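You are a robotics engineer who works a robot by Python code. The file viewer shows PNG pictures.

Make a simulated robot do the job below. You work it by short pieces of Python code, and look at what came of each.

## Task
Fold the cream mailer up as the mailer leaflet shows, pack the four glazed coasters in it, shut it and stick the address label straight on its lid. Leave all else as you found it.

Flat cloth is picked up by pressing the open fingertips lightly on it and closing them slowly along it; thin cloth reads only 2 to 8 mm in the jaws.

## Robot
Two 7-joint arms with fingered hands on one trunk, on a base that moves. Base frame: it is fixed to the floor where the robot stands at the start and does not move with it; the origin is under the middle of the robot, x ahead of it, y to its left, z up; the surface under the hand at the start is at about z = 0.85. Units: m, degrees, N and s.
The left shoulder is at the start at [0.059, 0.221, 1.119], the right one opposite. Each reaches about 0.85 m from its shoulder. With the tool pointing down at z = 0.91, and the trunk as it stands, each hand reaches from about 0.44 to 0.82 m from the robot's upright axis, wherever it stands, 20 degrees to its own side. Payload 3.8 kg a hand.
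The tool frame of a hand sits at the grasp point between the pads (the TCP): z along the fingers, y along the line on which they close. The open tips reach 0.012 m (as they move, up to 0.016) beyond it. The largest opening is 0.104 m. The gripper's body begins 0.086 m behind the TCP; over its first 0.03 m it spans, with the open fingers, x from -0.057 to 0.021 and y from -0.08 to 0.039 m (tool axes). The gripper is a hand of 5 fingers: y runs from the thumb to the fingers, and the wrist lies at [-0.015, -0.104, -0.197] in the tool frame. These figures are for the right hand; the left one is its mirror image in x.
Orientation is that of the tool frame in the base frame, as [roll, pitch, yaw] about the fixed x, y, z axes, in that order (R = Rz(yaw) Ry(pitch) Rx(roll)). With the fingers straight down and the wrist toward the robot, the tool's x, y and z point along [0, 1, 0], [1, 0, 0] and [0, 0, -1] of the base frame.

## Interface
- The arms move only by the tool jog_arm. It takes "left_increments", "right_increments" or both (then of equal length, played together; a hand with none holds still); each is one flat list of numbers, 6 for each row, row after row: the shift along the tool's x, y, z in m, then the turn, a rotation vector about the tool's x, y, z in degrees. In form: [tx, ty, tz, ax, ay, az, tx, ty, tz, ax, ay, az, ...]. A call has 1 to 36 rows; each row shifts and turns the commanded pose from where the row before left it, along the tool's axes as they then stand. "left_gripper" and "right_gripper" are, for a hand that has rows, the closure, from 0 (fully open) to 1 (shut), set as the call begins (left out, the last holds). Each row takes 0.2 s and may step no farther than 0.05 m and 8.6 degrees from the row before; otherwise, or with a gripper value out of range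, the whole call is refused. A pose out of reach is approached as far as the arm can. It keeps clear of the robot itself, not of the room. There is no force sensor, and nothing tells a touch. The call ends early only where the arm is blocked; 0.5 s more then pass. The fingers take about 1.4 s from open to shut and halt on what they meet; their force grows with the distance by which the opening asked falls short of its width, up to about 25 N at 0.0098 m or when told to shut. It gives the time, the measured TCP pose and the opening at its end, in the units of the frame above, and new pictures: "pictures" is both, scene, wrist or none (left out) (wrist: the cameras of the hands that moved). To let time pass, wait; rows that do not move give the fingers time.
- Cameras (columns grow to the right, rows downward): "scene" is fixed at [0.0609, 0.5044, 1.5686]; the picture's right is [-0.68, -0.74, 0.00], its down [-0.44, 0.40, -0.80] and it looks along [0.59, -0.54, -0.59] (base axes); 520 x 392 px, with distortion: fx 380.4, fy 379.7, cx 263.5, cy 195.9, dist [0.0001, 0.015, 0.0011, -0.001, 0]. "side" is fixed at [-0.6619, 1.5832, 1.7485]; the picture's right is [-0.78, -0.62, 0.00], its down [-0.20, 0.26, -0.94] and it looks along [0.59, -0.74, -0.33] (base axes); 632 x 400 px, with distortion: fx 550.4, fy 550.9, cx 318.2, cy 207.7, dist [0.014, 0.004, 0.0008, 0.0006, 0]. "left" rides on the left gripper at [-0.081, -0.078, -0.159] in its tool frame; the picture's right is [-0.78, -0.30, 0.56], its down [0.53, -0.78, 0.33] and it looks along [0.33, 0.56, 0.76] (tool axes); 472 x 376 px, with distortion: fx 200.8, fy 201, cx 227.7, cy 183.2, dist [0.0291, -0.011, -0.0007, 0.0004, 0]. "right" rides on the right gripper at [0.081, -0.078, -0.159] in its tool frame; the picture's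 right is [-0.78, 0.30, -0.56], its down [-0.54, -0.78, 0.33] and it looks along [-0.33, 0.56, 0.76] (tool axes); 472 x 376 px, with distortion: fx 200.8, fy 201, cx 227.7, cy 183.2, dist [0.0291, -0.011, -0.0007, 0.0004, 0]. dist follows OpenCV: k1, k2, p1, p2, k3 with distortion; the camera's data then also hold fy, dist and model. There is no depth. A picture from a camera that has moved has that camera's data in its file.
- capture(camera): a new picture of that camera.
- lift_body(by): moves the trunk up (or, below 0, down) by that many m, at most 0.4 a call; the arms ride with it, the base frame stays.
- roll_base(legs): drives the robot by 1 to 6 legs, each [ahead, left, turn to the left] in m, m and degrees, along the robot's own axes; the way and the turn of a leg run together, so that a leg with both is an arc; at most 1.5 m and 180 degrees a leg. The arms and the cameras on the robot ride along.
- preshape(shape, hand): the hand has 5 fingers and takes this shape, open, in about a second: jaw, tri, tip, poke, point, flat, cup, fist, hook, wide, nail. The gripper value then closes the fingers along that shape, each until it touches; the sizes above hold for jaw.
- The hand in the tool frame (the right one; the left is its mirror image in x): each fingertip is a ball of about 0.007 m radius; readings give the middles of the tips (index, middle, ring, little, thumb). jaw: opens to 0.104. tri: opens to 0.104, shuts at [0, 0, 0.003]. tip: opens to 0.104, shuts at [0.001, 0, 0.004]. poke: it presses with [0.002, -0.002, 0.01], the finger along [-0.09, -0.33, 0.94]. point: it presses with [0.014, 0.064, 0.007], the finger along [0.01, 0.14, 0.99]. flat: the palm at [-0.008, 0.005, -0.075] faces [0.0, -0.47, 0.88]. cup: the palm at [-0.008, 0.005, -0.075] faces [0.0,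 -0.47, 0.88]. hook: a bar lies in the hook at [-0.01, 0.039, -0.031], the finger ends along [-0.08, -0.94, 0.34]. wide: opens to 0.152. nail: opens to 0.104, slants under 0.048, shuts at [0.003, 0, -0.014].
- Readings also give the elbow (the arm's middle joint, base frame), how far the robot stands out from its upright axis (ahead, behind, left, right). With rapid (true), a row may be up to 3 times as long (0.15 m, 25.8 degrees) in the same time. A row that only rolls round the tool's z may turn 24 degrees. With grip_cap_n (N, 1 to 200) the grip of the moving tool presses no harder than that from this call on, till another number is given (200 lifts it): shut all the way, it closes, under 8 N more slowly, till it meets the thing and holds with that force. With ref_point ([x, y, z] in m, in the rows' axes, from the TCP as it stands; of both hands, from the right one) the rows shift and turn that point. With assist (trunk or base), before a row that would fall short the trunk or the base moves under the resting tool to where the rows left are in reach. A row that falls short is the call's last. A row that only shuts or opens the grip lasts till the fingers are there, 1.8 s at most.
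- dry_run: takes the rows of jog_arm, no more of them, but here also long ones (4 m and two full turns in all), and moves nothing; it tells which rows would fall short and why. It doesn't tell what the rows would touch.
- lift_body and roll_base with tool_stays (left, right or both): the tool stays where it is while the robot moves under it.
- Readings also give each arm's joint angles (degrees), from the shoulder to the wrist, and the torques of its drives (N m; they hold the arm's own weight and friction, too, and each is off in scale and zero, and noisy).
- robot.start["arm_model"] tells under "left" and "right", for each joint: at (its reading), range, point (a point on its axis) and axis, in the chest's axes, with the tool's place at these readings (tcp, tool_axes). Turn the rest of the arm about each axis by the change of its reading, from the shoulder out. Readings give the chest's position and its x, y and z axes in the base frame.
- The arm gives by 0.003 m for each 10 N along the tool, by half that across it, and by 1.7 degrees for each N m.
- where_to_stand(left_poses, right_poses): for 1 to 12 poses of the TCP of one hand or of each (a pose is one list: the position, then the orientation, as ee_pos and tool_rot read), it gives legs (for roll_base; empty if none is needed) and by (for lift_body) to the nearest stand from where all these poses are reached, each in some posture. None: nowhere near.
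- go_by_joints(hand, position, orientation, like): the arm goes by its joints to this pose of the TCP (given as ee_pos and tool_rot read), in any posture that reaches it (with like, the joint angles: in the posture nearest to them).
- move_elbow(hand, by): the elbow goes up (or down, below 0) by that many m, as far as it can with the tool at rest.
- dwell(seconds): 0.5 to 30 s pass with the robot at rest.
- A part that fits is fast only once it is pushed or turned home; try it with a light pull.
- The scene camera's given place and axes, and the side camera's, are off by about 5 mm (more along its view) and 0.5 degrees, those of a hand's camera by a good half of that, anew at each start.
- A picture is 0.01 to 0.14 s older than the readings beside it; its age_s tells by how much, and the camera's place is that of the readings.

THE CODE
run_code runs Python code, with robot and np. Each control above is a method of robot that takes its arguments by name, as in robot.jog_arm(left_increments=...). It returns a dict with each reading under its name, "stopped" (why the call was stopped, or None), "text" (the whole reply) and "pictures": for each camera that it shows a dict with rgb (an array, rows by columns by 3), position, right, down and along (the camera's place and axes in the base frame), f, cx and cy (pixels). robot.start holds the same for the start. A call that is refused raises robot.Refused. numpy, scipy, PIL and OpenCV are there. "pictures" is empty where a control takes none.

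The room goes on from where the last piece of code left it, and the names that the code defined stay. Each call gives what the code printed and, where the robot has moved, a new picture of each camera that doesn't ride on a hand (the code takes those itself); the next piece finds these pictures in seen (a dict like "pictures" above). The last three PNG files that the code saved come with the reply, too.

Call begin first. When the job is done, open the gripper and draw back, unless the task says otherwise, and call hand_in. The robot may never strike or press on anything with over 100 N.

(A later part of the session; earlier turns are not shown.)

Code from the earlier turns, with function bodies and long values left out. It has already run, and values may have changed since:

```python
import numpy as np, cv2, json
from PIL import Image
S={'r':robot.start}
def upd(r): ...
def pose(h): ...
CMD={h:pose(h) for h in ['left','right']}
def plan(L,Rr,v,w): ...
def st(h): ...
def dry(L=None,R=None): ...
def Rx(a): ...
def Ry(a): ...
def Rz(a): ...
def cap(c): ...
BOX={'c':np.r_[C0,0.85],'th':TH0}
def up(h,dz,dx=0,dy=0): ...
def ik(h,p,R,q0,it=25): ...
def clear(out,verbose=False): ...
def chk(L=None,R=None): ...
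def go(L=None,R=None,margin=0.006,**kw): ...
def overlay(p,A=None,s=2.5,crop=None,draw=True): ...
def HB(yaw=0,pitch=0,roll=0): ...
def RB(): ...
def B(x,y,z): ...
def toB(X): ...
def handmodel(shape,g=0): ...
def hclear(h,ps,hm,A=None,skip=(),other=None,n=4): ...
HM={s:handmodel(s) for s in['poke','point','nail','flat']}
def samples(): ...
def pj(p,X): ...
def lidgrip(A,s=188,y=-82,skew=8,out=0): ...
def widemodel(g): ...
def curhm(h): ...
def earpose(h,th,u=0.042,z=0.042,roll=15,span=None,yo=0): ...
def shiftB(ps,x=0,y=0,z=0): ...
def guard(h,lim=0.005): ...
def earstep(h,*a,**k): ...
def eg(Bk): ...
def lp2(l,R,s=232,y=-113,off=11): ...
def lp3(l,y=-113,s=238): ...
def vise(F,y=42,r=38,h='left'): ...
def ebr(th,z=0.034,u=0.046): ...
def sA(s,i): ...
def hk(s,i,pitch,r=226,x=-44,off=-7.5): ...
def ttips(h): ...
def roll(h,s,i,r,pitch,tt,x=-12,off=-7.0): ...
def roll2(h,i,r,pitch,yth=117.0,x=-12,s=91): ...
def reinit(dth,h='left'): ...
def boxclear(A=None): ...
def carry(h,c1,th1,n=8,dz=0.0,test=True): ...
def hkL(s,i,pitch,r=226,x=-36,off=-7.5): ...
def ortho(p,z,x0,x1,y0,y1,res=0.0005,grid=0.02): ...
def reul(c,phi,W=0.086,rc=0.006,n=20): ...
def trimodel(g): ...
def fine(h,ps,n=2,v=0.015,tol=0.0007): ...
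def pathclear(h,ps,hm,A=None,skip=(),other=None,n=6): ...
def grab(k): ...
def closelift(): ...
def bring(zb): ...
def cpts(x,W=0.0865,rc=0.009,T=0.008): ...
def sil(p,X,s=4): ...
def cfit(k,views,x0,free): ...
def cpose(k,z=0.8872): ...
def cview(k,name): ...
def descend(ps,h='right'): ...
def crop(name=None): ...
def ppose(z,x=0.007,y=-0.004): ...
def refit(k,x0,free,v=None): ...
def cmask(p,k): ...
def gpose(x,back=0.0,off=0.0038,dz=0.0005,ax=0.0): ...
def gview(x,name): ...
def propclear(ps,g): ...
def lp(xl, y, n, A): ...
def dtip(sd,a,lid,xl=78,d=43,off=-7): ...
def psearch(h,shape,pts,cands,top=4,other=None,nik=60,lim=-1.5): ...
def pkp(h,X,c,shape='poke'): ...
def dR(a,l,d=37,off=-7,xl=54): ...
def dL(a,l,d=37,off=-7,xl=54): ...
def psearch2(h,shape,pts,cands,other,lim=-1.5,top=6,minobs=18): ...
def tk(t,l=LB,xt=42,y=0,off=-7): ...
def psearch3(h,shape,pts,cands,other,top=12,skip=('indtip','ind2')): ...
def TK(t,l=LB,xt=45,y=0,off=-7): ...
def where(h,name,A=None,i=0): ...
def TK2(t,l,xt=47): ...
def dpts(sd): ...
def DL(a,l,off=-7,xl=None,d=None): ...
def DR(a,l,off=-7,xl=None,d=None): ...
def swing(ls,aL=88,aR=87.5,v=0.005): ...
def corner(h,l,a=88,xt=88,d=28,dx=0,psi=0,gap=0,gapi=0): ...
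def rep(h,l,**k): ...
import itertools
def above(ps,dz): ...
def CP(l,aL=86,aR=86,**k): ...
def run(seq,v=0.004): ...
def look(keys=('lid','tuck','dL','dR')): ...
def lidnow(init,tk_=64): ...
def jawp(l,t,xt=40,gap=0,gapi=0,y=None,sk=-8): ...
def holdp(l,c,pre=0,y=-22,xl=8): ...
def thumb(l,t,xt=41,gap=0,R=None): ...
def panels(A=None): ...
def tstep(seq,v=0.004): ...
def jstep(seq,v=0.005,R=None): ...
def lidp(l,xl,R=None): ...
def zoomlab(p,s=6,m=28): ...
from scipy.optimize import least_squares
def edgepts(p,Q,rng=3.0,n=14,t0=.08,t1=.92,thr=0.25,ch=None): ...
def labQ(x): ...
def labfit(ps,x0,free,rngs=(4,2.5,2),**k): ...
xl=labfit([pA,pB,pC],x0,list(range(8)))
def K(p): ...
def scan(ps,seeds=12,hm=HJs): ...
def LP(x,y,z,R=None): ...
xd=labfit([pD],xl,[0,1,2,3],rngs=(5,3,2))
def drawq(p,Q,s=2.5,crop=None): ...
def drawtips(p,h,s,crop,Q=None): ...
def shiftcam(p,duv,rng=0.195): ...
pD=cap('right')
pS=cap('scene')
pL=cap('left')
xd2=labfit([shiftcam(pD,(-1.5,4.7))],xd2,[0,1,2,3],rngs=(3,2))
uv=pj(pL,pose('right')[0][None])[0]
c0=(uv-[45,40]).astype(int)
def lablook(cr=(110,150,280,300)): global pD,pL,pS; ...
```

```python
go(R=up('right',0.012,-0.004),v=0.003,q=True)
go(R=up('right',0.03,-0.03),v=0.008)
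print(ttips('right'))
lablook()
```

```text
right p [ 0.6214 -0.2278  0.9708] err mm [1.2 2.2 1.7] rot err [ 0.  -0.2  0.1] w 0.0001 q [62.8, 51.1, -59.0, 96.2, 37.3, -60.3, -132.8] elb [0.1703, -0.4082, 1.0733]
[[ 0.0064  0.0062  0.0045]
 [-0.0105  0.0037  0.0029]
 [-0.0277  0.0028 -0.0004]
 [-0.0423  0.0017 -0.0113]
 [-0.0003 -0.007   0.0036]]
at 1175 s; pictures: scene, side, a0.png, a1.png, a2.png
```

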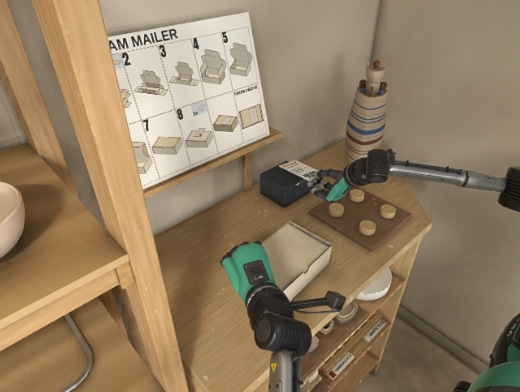

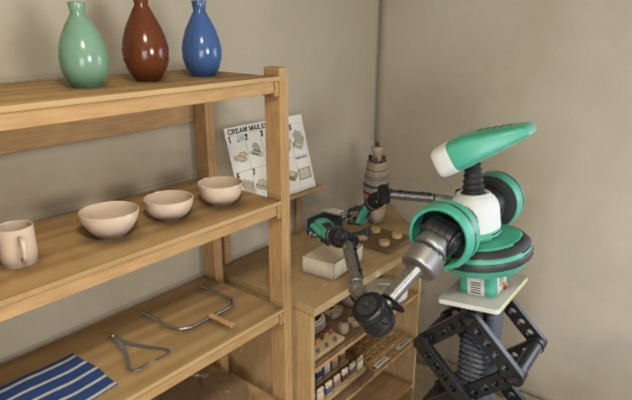

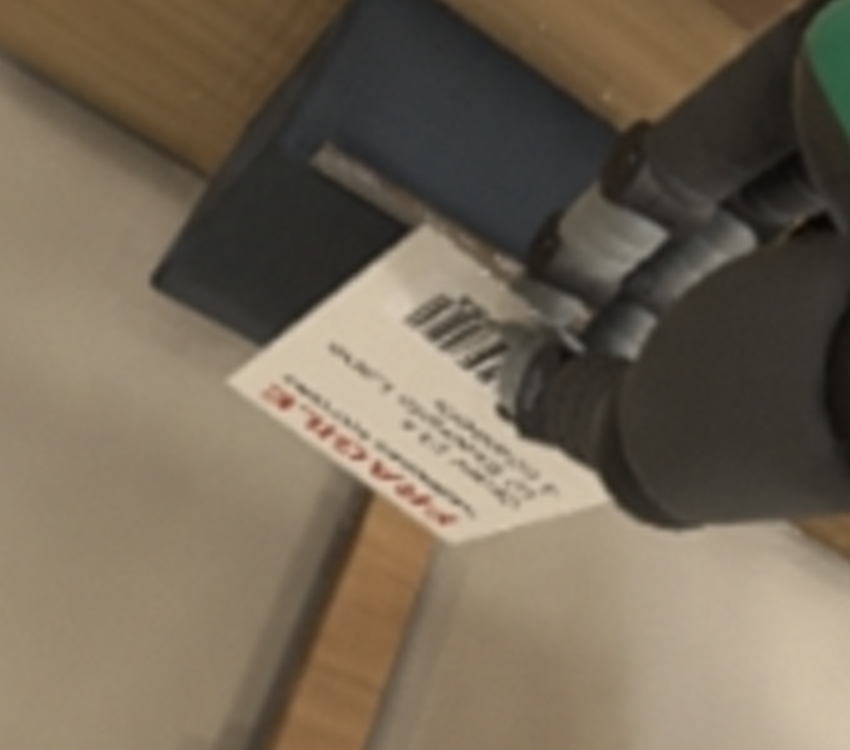

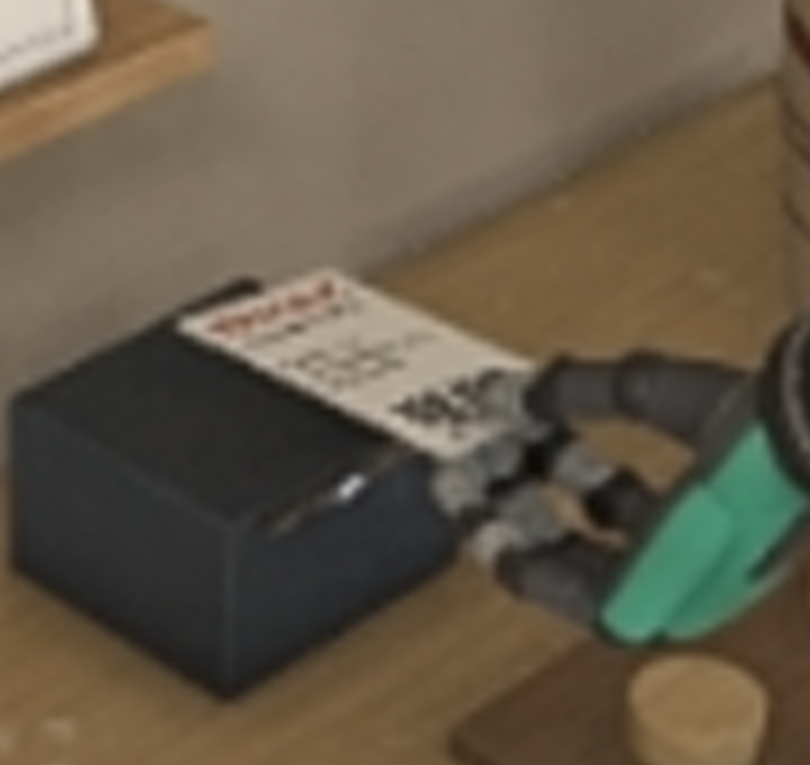

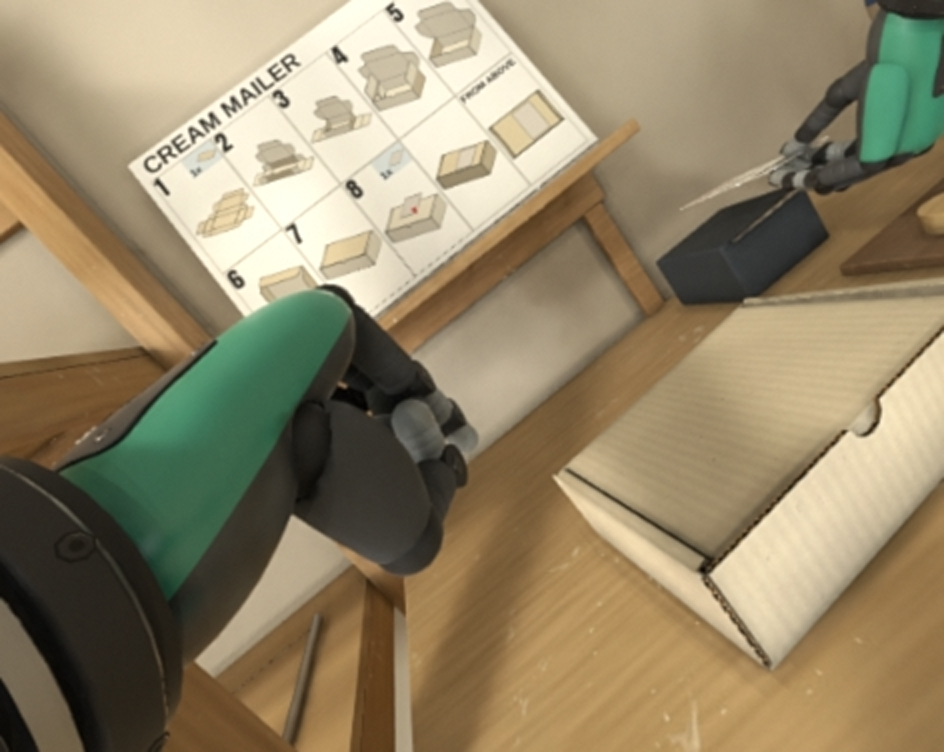

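```python
def toolpose(x):
    p,R=pose('right');Rl=Rz(x[3])@Ry(x[4])@Rx(x[5]);return R.T@(x[:3]/1000-p),R.T@Rl
def fromtool(tp,ps=None):
    p,R=pose('right') if ps is None else ps;Rl=R@tp[1]
    return np.r_[(p+R@tp[0])*1000,np.degrees(np.arctan2(Rl[1,0],Rl[0,0])),np.degrees(-np.arcsin(Rl[2,0])),np.degrees(np.arctan2(Rl[2,1],Rl[2,2])),112.8,75.3]
RC=(-1.5,3.5)
uvS=pj(pS,pose('right')[0][None])[0];c0=(uvS-[55,45]).astype(int)
obs=[(shiftcam(pD,RC),0,(110+455/5-.5,150+545/5-.5)),(shiftcam(pD,RC),1,(110+228/5-.5,150+382/5-.5)),(shiftcam(pD,RC),2,(110+425/5-.5,150+222/5-.5)),
     (pS,0,(c0[0]+178/9-.5,c0[1]+322/9-.5)),(pS,1,(c0[0]+335/9-.5,c0[1]+266/9-.5)),(pS,3,(c0[0]+432/9-.5,c0[1]+456/9-.5))]
f=lambda y:np.concatenate([pj(p,labQ(np.r_[y,112.8,75.3])[[k]])[0]-uv for p,k,uv in obs])
so=least_squares(f,[668,-225,972,0,0,0]);print(np.round(so.x,1),np.round(so.fun,1))
xh=labfit([shiftcam(pD,RC),pS],np.r_[so.x,112.8,75.3],list(range(6)),rngs=(2,1.5))
TP=toolpose(xh);Qt=(labQ(xh)-pose('right')[0])@pose('right')[1];print(np.round(Qt*1000,1))
a=pD['rgb'].astype('f4');upd(robot.dwell(seconds=4));pD=cap('right')
Image.fromarray(drawq(shiftcam(pD,RC),labQ(fromtool(TP)),5,(110,150,280,300))).save('a0.png')
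Image.fromarray(drawq(pS,labQ(xh),9,(c0[0],c0[1],c0[0]+90,c0[1]+85))).save('a1.png');Image.fromarray(drawq(pL,labQ(xh),6,(320,50,440,130))).save('a2.png')
```

```text
[ 671.1 -223.7  971.1    1.5    1.     8.2] [-0.1 -0.5 -0.2  0.1  0.4  0.  -0.3 -0.4 -1.  -0.2  1.1 -0.4]
[ 672.2 -223.7  970.8    1.5    0.7    9.   112.8   75.3] med 0.29 [43, 47]
[[-41.2 -16.  105.8]
 [ 33.1  -4.3 107.7]
 [ 34.4   5.8  -4.7]
 [-39.9  -5.9  -6.6]]
at 1179 s; pictures: scene, side, a0.png, a1.png, a2.png
```

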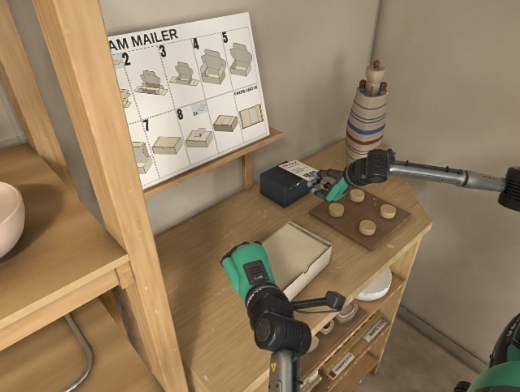

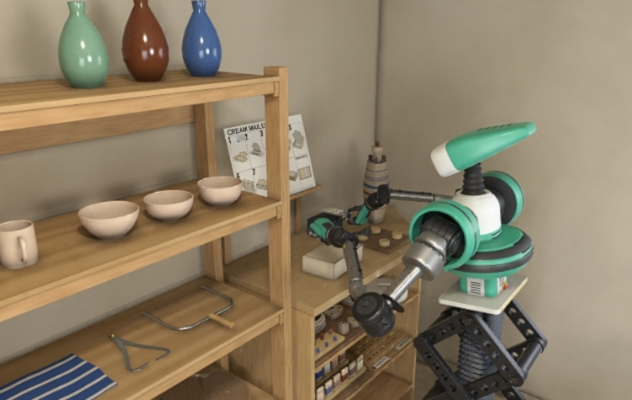

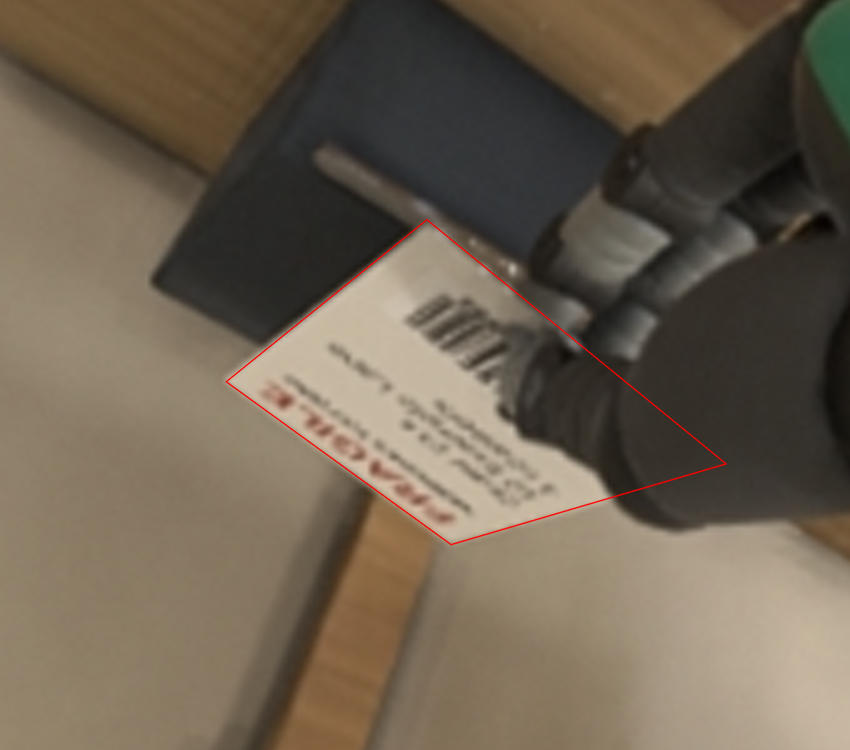

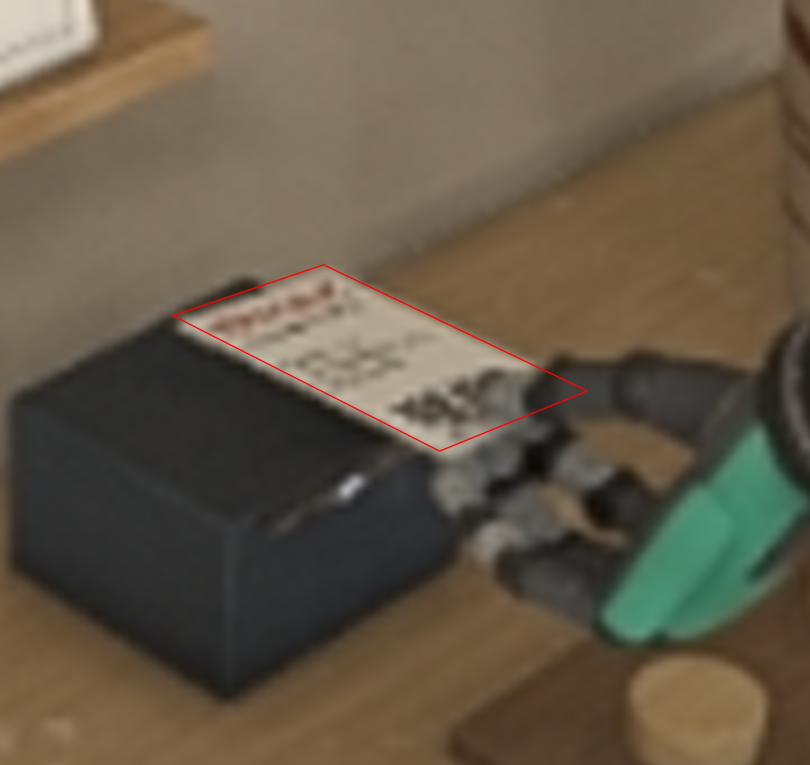

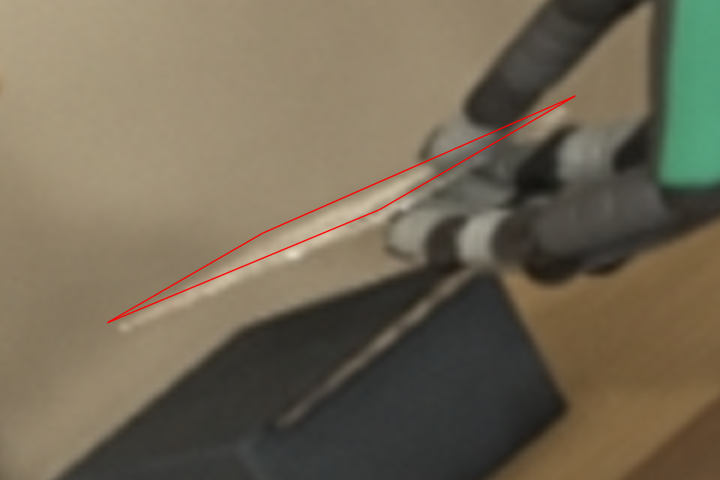

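```python
LY=-0.0186;ZL=0.0655
def place(gam,dz=0,dx=0,dy=0,dth=0,tp=None):
    tp=TP if tp is None else tp
    Rl=RB()@Rz(dth)@Ry(gam);far=B(0.0564+dx,LY+dy,ZL+dz);c=far-Rl@np.array([0.0564,0,0])
    R=Rl@tp[1].T;return (c-R@tp[0],R)
HJ1=handmodel('jaw',1.0)
for g_ in(12,14,16,18,20):
    ps=place(g_);q,e=ik('right',*ps,S['r']['right_joint angles'],100)
    print(g_,np.round(toB(ps[0])*1000,1),hclear('right',ps,HJ1,None,(),None,3),np.round(q).astype(int).tolist(),round(e,4))
XP=B(0.043,LY,0.0765)
c3=[(y,p,r) for y in(-40,-55,-70) for p in(5,15,25) for r in(-20,-10,0)]
psearch3('left','poke',[(XP,{})],c3,('right',place(17),HJ1),top=8)
```

```text
12 [-48.5 -21.5  87.7] [(0.1, 'F', 'mid1'), (2.2, 'lid', 'ring2'), (2.6, 'tuck', 'ring1')] [63, 27, -72, 113, 26, -98, -115] 0.0002
14 [-47.7 -21.5  91.3] [(3.9, 'F', 'mid1'), (6.3, 'lid', 'ring2'), (6.3, 'tuck', 'ring1')] [64, 26, -71, 113, 29, -99, -116] 0.0002
16 [-46.7 -21.5  95. ] [(7.9, 'F', 'mid1'), (10.1, 'lid', 'ring1'), (10.3, 'tuck', 'ring1')] [65, 26, -70, 112, 32, -100, -117] 0.0002
18 [-45.6 -21.5  98.5] [(12.0, 'F', 'mid1'), (13.9, 'lid', 'ring1'), (14.5, 'tuck', 'ring1')] [67, 25, -69, 110, 35, -101, -118] 0.0002
20 [-44.4 -21.5 102.1] [(16.3, 'F', 'mid1'), (17.8, 'lid', 'ring1'), (18.6, 'tuck', 'ring1')] [68, 25, -69, 109, 38, -102, -118] 0.0003
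poke (-70, 25, 0) (17.9, 'lid', 'th2') 11.1 82.1 [([69, 27, -64, 73, 101, -41, -44], np.float64(0.0)), ([69, 27, -64, 73, 101, -41, -44], np.float64(0.0))]
poke (-55, 25, -10) (19.5, 'lid', 'th2') 11.0 83.6 [([64, 28, -60, 80, 82, -36, -14], np.float64(0.0)), ([64, 28, -60, 80, 82, -36, -14], np.float64(0.0))]
poke (-70, 25, -10) (19.4, 'lid', 'th2') 11.0 83.6 [([68, 23, -59, 65, 106, -49, -45], np.float64(0.0)), ([68, 23, -59, 65, 106, -49, -45], np.float64(0.0))]
poke (-40, 25, -20) (14.5, 'other flange', 'cam') 10.8 84.6 [([54, 27, -51, 87, 57, -38, 16], np.float64(0.0)), ([54, 27, -51, 87, 57, -38, 16], np.float64(0.0))]
poke (-55, 25, -20) (20.4, 'lid', 'th2') 10.8 84.6 [([62, 26, -57, 74, 92, -40, -18], np.float64(0.0)), ([62, 26, -57, 74, 92, -40, -18], np.float64(0.0))]
poke (-70, 15, 0) (22.9, 'lid', 'th2') 10.8 87.2 [([72, 22, -63, 69, 89, -51, -35], np.float64(0.0)), ([72, 22, -63, 69, 89, -51, -35], np.float64(0.0))]
poke (-70, 25, -20) (20.3, 'lid', 'th2') 10.8 84.6 [([68, 18, -56, 55, 110, -56, -44], np.float64(0.0)), ([68, 18, -56, 55, 110, -56, -44], np.float64(0.0))]
poke (-40, 15, -10) (10.8, 'other flange', 'cam') 10.7 88.6 [([60, 22, -53, 84, 52, -52, 14], np.float64(0.0)), ([60, 22, -53, 84, 52, -52, 14], np.float64(0.0))]
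at 1179 s; pictures: none, as the robot has not moved
```

```python
cP=(-58,25,-10)
pr=[(np.array([0.56,-0.17,0.99]),CMD['right'][1]),place(10,dz=0.05),place(14,dz=0.025)]
pinup=pkp('left',B(0.043,0.045,0.135),cP)
pl=[(np.array([0.50,0.17,1.02]),HB(-40,36,-5)),(np.array([0.53,0.12,1.0]),HB(-52,30,-8)),pinup]
print(pathclear('right',pr,HJ1,other=('left',pinup,HM['poke'])));print(pathclear('left',pl,HM['poke']))
w=chk(pl,pr);print(sorted((v,k) for k,v in w.items())[:3])
print(dry(None,pr)['text'][:60])
```

```text
[(26.8, 'F', 'ring1'), (29.5, 'lid', 'ring1'), (38.8, 'iR', 'ring1'), (38.9, 'sR', 'ring1')]
[(23.1, 'shelf', 'flange'), (63.4, 'lid', 'indtip'), (84.2, 'iL', 'indtip'), (88.3, 'sL', 'indtip')]
{'left shelf': (0.0, 10, 'wrist')} {'left': array([ 63.,  35., -50.,  84.,  90., -48., -21.]), 'right': array([  67.,   26.,  -69.,  114.,   32., -102., -116.])}
[((0.0, 10, 'wrist'), 'left shelf'), ((0.065, 0, 'palm'), 'right prop1'), ((0.08, 0, 'palm'), 'right coasters')]
every row is in reach
right fingertips at the last pose, as now bent (base frame): [[0.465, -0.008, 0.961], [0.462, 0.008, 0.961], [0.459, 0.025, 0.961], [0.445, 0.039, 0.963], [0.466, -0.001, 0.973]]
every row is in reach
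right fingertips at the last pose, as
at 1179 s; pictures: scene, side
```

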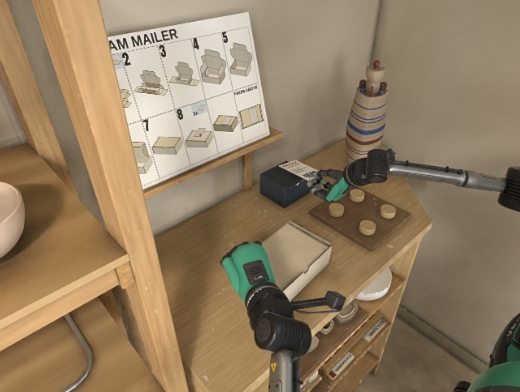

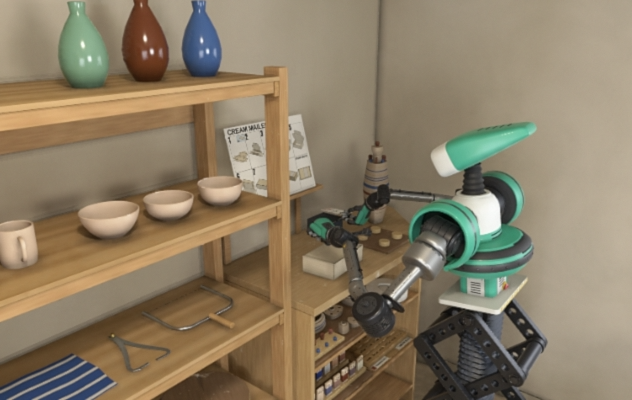

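```python
pl=[(np.array([0.50,0.115,1.015]),HB(-28,40,0)),(np.array([0.535,0.075,0.995]),HB(-42,30,-4)),pinup]
w=chk(pl,pr);o=sorted((v,k) for k,v in w.items())[:3];print(o)
assert o[0][0][0]>0.03
go(R=pr,v=0.012,w=3)
print(pathclear('left',pl,HM['poke'],other=('right',CMD['right'],HJ1)))
w=chk(pl,None);o=sorted((v,k) for k,v in w.items())[:3];print(o)
assert o[0][0][0]>0.025
go(L=pl,v=0.02)
pD=cap('right');pS=cap('scene');pL=cap('left')
Q=labQ(fromtool(TP))
Image.fromarray(drawq(shiftcam(pD,RC),Q,2)).save('a0.png');Image.fromarray(drawq(pL,Q,2)).save('a1.png');Image.fromarray(drawq(pS,Q,6,(215,200,365,330))).save('a2.png')
```

```text
{'left shelf': (0.039, 18, 'fore')} {'left': array([ 61.,  33., -47.,  84.,  87., -50., -21.]), 'right': array([  67.,   26.,  -69.,  114.,   32., -102., -116.])}
[((0.039, 18, 'fore'), 'left shelf'), ((0.04, 14, 'cam-flange'), 'arms'), ((0.065, 0, 'palm'), 'right prop1')]
right p [ 0.4626 -0.0028  0.9667] err mm [3.6 1.7 0.4] rot err [-0.1 -0.1 -0.1] w 0.0001 q [68.2, 25.3, -70.5, 112.7, 32.7, -101.7, -115.7] elb [0.2351, -0.2935, 1.0515]
[(26.8, 'other flange', 'cam'), (63.4, 'lid', 'indtip'), (66.5, 'shelf', 'flange'), (69.6, 'Bk', 'indtip')]
{'left shelf': (0.038, 10, 'fore'), 'arms': (0.021, 3, 'cam-wrist')} {'left': array([ 62.,  34., -48.,  84.,  88., -49., -21.])}
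[((0.021, 3, 'cam-wrist'), 'arms'), ((0.038, 10, 'fore'), 'left shelf'), ((0.105, 10, 'palm'), 'left ledge')]
Traceback (most recent call last):
  File "code260", line 7, in <module>
    assert o[0][0][0]>0.025
           ^^^^^^^^^^^^^^^^
AssertionError
at 1185 s; pictures: scene, side
```

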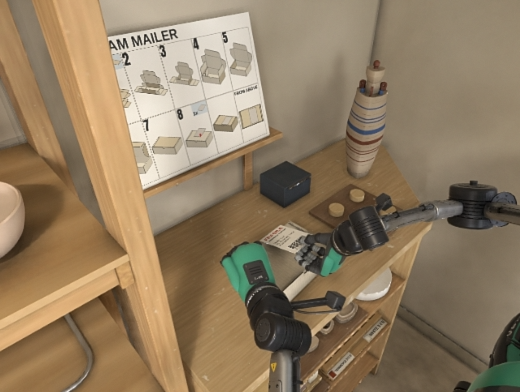

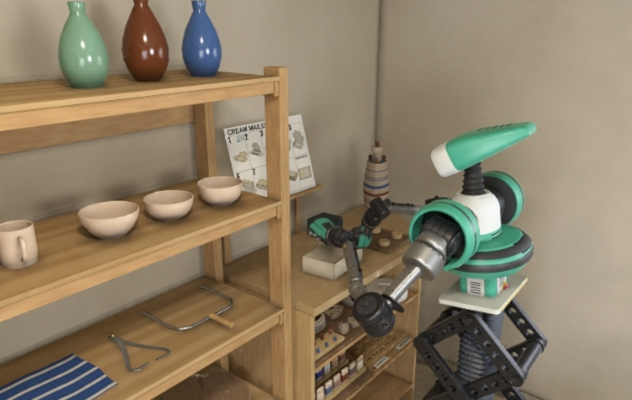

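```python
best=[]
for y1,yw,x1 in itertools.product((0.115,0.13,0.145),(-28,-33,-38),(0.50,0.52)):
    pl=[(np.array([x1,y1,1.005]),HB(yw,42,0)),(np.array([0.54,0.085,0.99]),HB(-46,32,-4)),pinup]
    w=clear(plan(pl,None,0.03,8));best.append((min(w['arms'][0],w['left shelf'][0]),w['arms'][0],w['left shelf'][0],y1,yw,x1,pl))
best.sort(key=lambda t:-t[0]);print([b[:6] for b in best[:4]])
pl=best[0][6];assert best[0][0]>0.025
go(L=pl,v=0.02)
pD=cap('right');pS=cap('scene');pL=cap('left')
Q=labQ(fromtool(TP))
Image.fromarray(drawq(shiftcam(pD,RC),Q,2)).save('a0.png');Image.fromarray(drawq(pL,Q,2)).save('a1.png');Image.fromarray(drawq(pS,Q,6,(215,200,365,330))).save('a2.png')
```

```text
[(0.035, 0.041, 0.035, 0.115, -33, 0.5), (0.035, 0.043, 0.035, 0.115, -33, 0.52), (0.035, 0.04, 0.035, 0.13, -28, 0.5), (0.035, 0.041, 0.035, 0.13, -28, 0.52)]
left p [0.5436 0.0744 0.9879] err mm [0.5 0.3 1. ] rot err [ 0.1  0.1 -0.2] w 0.0002 q [64.3, 34.9, -51.5, 83.2, 91.2, -47.6, -21.9] elb [0.1833, 0.3971, 1.0555]
at 1187 s; pictures: scene, side, a0.png, a1.png, a2.png
```

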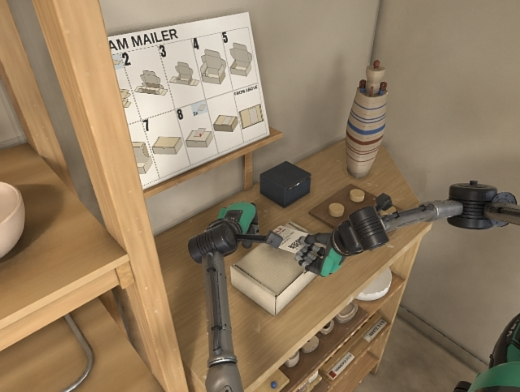

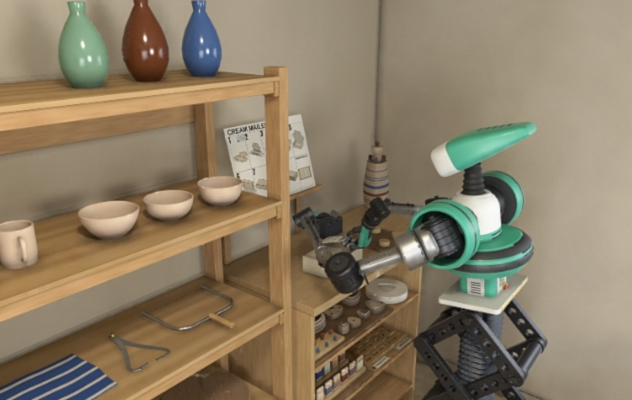

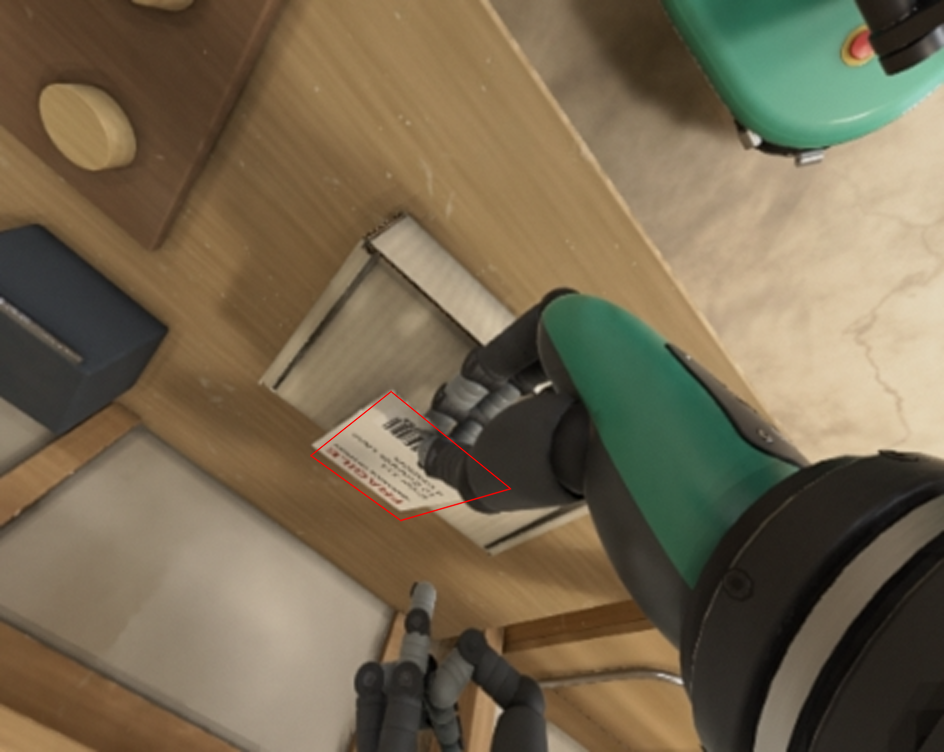

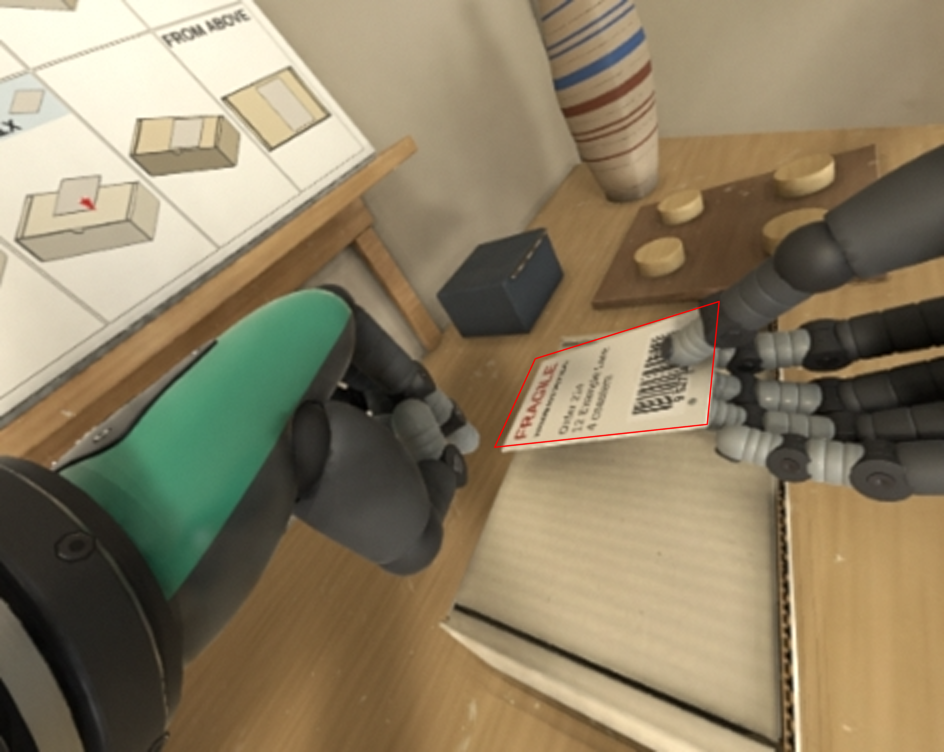

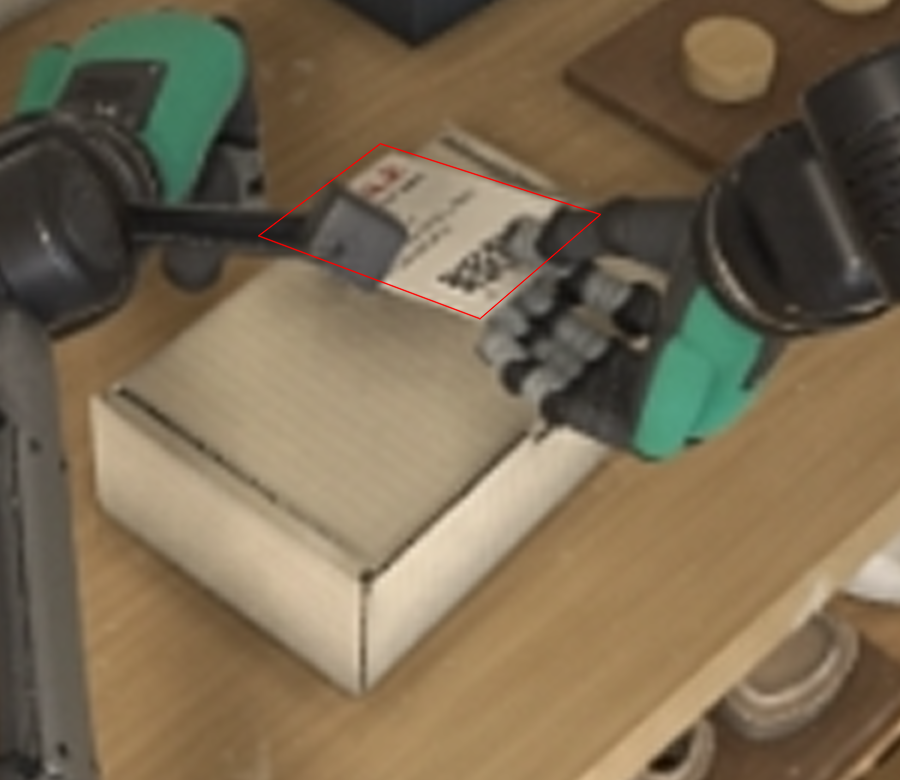

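```python
def boxlines(p,s,crop=None,Q=None):
    im=overlay(p,None,s,crop,False).copy() if Q is None else drawq(p,Q,s,crop);o=np.array(crop[:2]) if crop else 0
    for pts,col in(([(67.5,109.5,63.5),(67.5,-109.5,63.5),(-70,-109.5,63.5),(-70,109.5,63.5),(67.5,109.5,63.5)],(0,255,255)),([(65,99,63),(-64,99,61)],(0,255,0)),([(65,-99,63),(-64,-99,61)],(0,255,0)),([(-70,-109.5,63.5),(-67.5,-109.5,0),(-67.5,109.5,0),(-70,109.5,63.5)],(0,255,255))):
        P_=np.array(pts,float)/1000;X=np.array([B(*(a+(b-a)*t)) for a,b in zip(P_[:-1],P_[1:]) for t in np.linspace(0,1,12)])
        uv=(pj(p,X)-o+.5)*s-.5;cv2.polylines(im,[np.round(uv*8).astype(np.int32)],False,col,1,cv2.LINE_AA,3)
    return im
Image.fromarray(boxlines(shiftcam(pD,RC),5,(115,95,305,290))).save('a0.png');Image.fromarray(boxlines(pL,4,(205,140,425,376))).save('a1.png');Image.fromarray(boxlines(pS,7,(220,210,340,325))).save('a2.png')
```

```text
at 1187 s; pictures: a0.png, a1.png, a2.png
```

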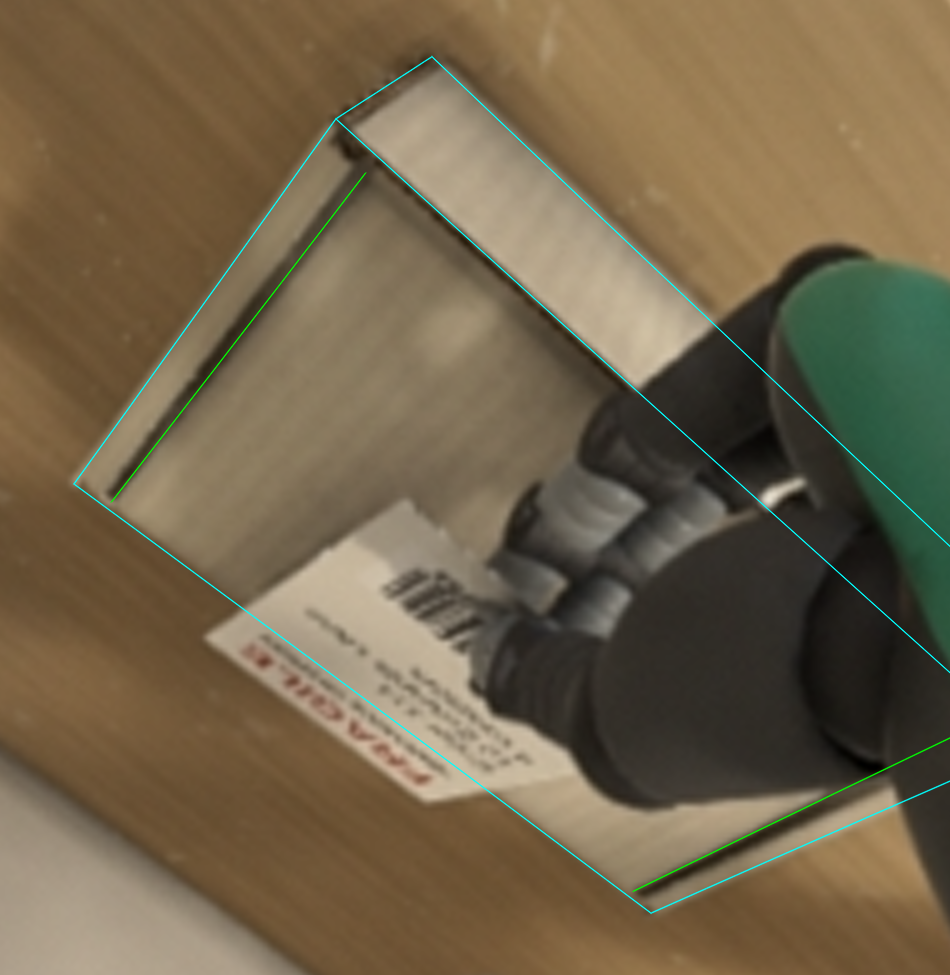

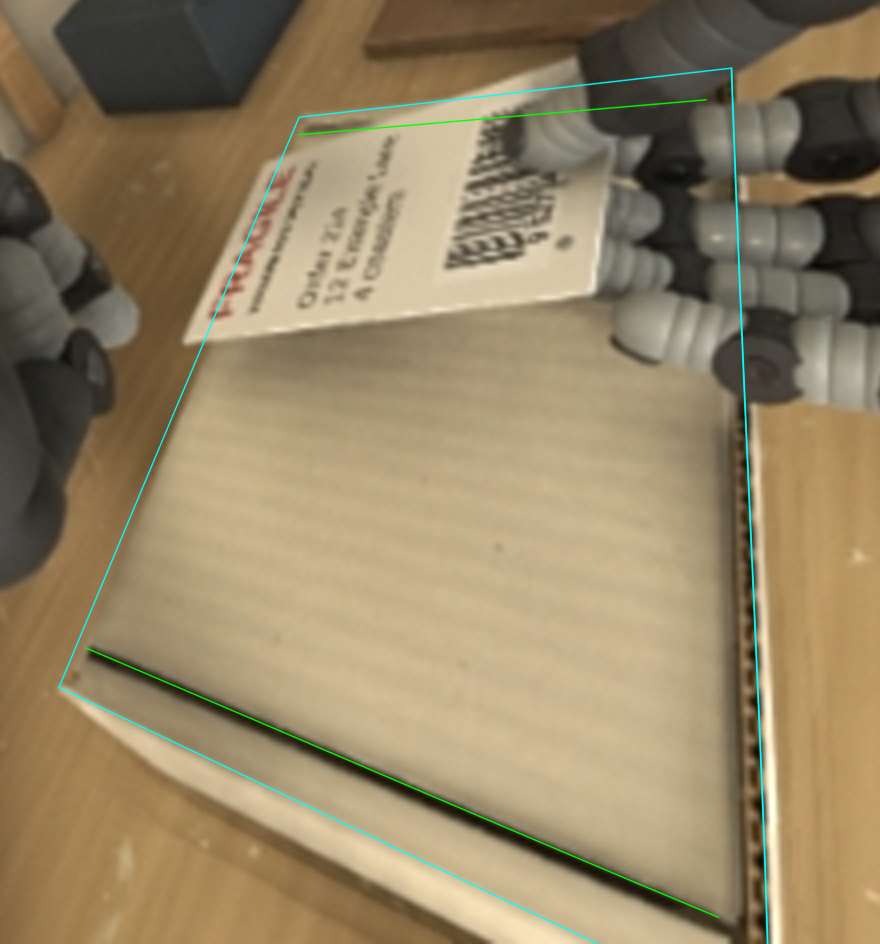

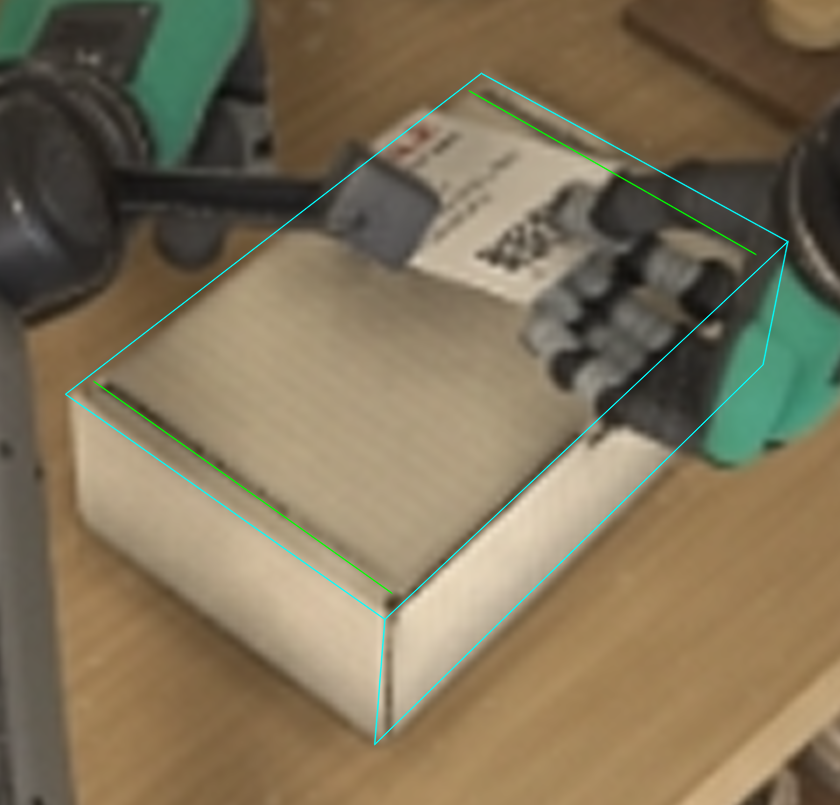

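```python
def inbox(x):
    Q=labQ(x);Qb=np.array([toB(q) for q in Q])*1000
    print('corners',np.round(Qb,1).tolist(),'far mid',np.round(Qb[:2].mean(0),1),'yaw %.1f tilt %.1f roll %.1f'%(x[3]-BOX['th'],x[4],x[5]))
pR=shiftcam(pD,RC)
obs=[(pR,0,(115+425/5-.5,95+803/5-.5)),(pR,1,(115+204/5-.5,95+637/5-.5)),(pR,2,(115+410/5-.5,95+500/5-.5)),
     (pL,0,(205+184/4-.5,140+343/4-.5)),(pL,1,(205+266/4-.5,140+160/4-.5)),(pL,3,(205+595/4-.5,140+293/4-.5))]
f=lambda y:np.concatenate([pj(p,labQ(np.r_[y,112.8,75.3])[[k]])[0]-uv for p,k,uv in obs])
so=least_squares(f,fromtool(TP)[:6]);print(np.round(so.x,1),np.round(so.fun,1));x1=np.r_[so.x,112.8,75.3];inbox(x1)
x2=labfit([pR,pL],x1,list(range(6)),rngs=(2,1.5));inbox(x2)
inbox(fromtool(TP))
print(np.round((labQ(x2)-pose('right')[0])@pose('right')[1]*1000,1));print(ttips('right'))
Image.fromarray(boxlines(pR,5,(115,95,305,290),labQ(x2))).save('a0.png');Image.fromarray(boxlines(pL,6,(230,140,390,250),labQ(x2))).save('a1.png')
```

```text
[508.1   3.8 952.8   3.5  16.2  -1. ] [ 0.5 -0.4  0.6  0.5 -0.2 -0.1  0.1 -1.1 -0.   0.1 -0.2  0.2]
corners [[57.1, 18.1, 86.5], [55.1, -57.1, 87.7], [-53.2, -53.7, 119.2], [-51.1, 21.6, 117.9]] far mid [ 56.1 -19.5  87.1] yaw -1.8 tilt 16.2 roll -1.0
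[507.9   4.5 953.2   3.8  16.1  -1.2 112.8  75.3] med 0.3 [42, 48]
corners [[56.8, 19.2, 86.9], [55.3, -56.1, 88.3], [-53.1, -53.2, 119.6], [-51.6, 22.0, 118.1]] far mid [ 56.  -18.4  87.6] yaw -1.5 tilt 16.1 roll -1.2
corners [[58.2, 21.2, 92.3], [58.0, -54.1, 92.3], [-51.5, -53.9, 119.2], [-51.3, 21.4, 119.2]] far mid [ 58.1 -16.5  92.3] yaw -0.1 tilt 13.8 roll 0.0
[[-40.2 -10.1 106.3]
 [ 34.4   0.6 106.4]
 [ 33.8   5.9  -6.3]
 [-40.7  -4.8  -6.4]]
[[ 0.0064  0.0056  0.0048]
 [-0.0105  0.0037  0.0029]
 [-0.0279  0.0013  0.0001]
 [-0.0423  0.0017 -0.0113]
 [-0.0003 -0.007   0.0036]]
at 1187 s; pictures: a0.png, a1.png
```

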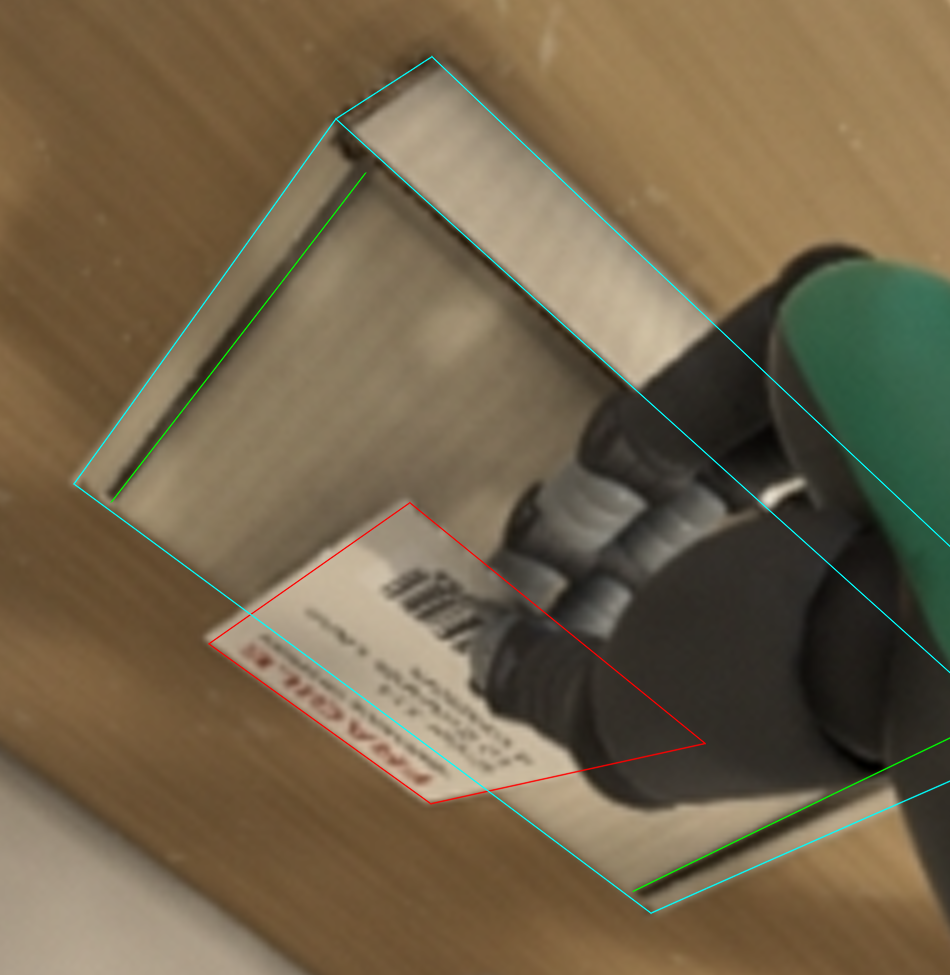

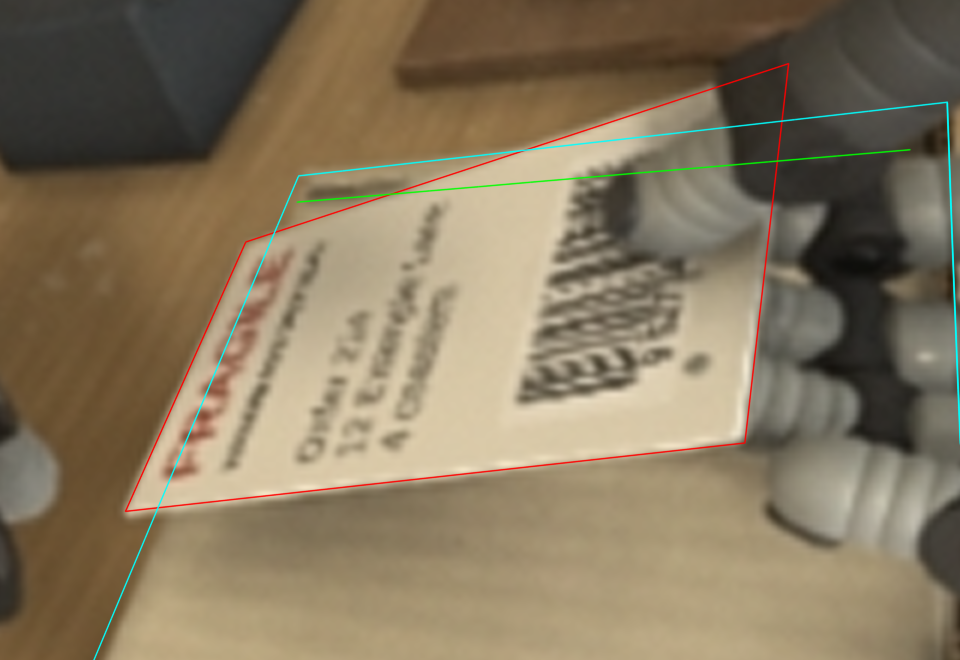

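```python
TP=toolpose(x2)
def meas(rngs=(3,2,1.5),save=True):
    global pD,pL,pR,TP
    pD=cap('right');pL=cap('left');pR=shiftcam(pD,RC)
    x=labfit([pR,pL],fromtool(TP),list(range(6)),rngs=rngs);inbox(x)
    if save:
        Image.fromarray(boxlines(pR,5,(115,95,305,290),labQ(x))).save('a0.png')
        uv=pj(pL,labQ(x));c=np.maximum(uv.mean(0)-[85,70],0).astype(int)
        Image.fromarray(boxlines(pL,5,(c[0],c[1],c[0]+180,min(c[1]+150,376)),labQ(x))).save('a1.png')
    return x
ps=place(14,dz=0.007);print(hclear('right',place(14),HJ1,None,(),None,3))
fine('right',ps,v=0.005)
x3=meas();TP=toolpose(x3)
```

```text
[(2.7, 'F', 'mid1'), (6.0, 'lid', 'ring1'), (6.0, 'tuck', 'ring1')]
fine right [-0.2  0.4  0.5]
[507.4   3.2 934.3   6.5  14.5   1.5 112.8  75.3] med 0.36 [43, 50]
corners [[55.3, 20.4, 71.2], [56.3, -54.8, 69.3], [-52.9, -57.0, 97.4], [-53.9, 18.2, 99.3]] far mid [ 55.8 -17.2  70.2] yaw 1.2 tilt 14.5 roll 1.5
at 1189 s; pictures: scene, side, a0.png, a1.png
```

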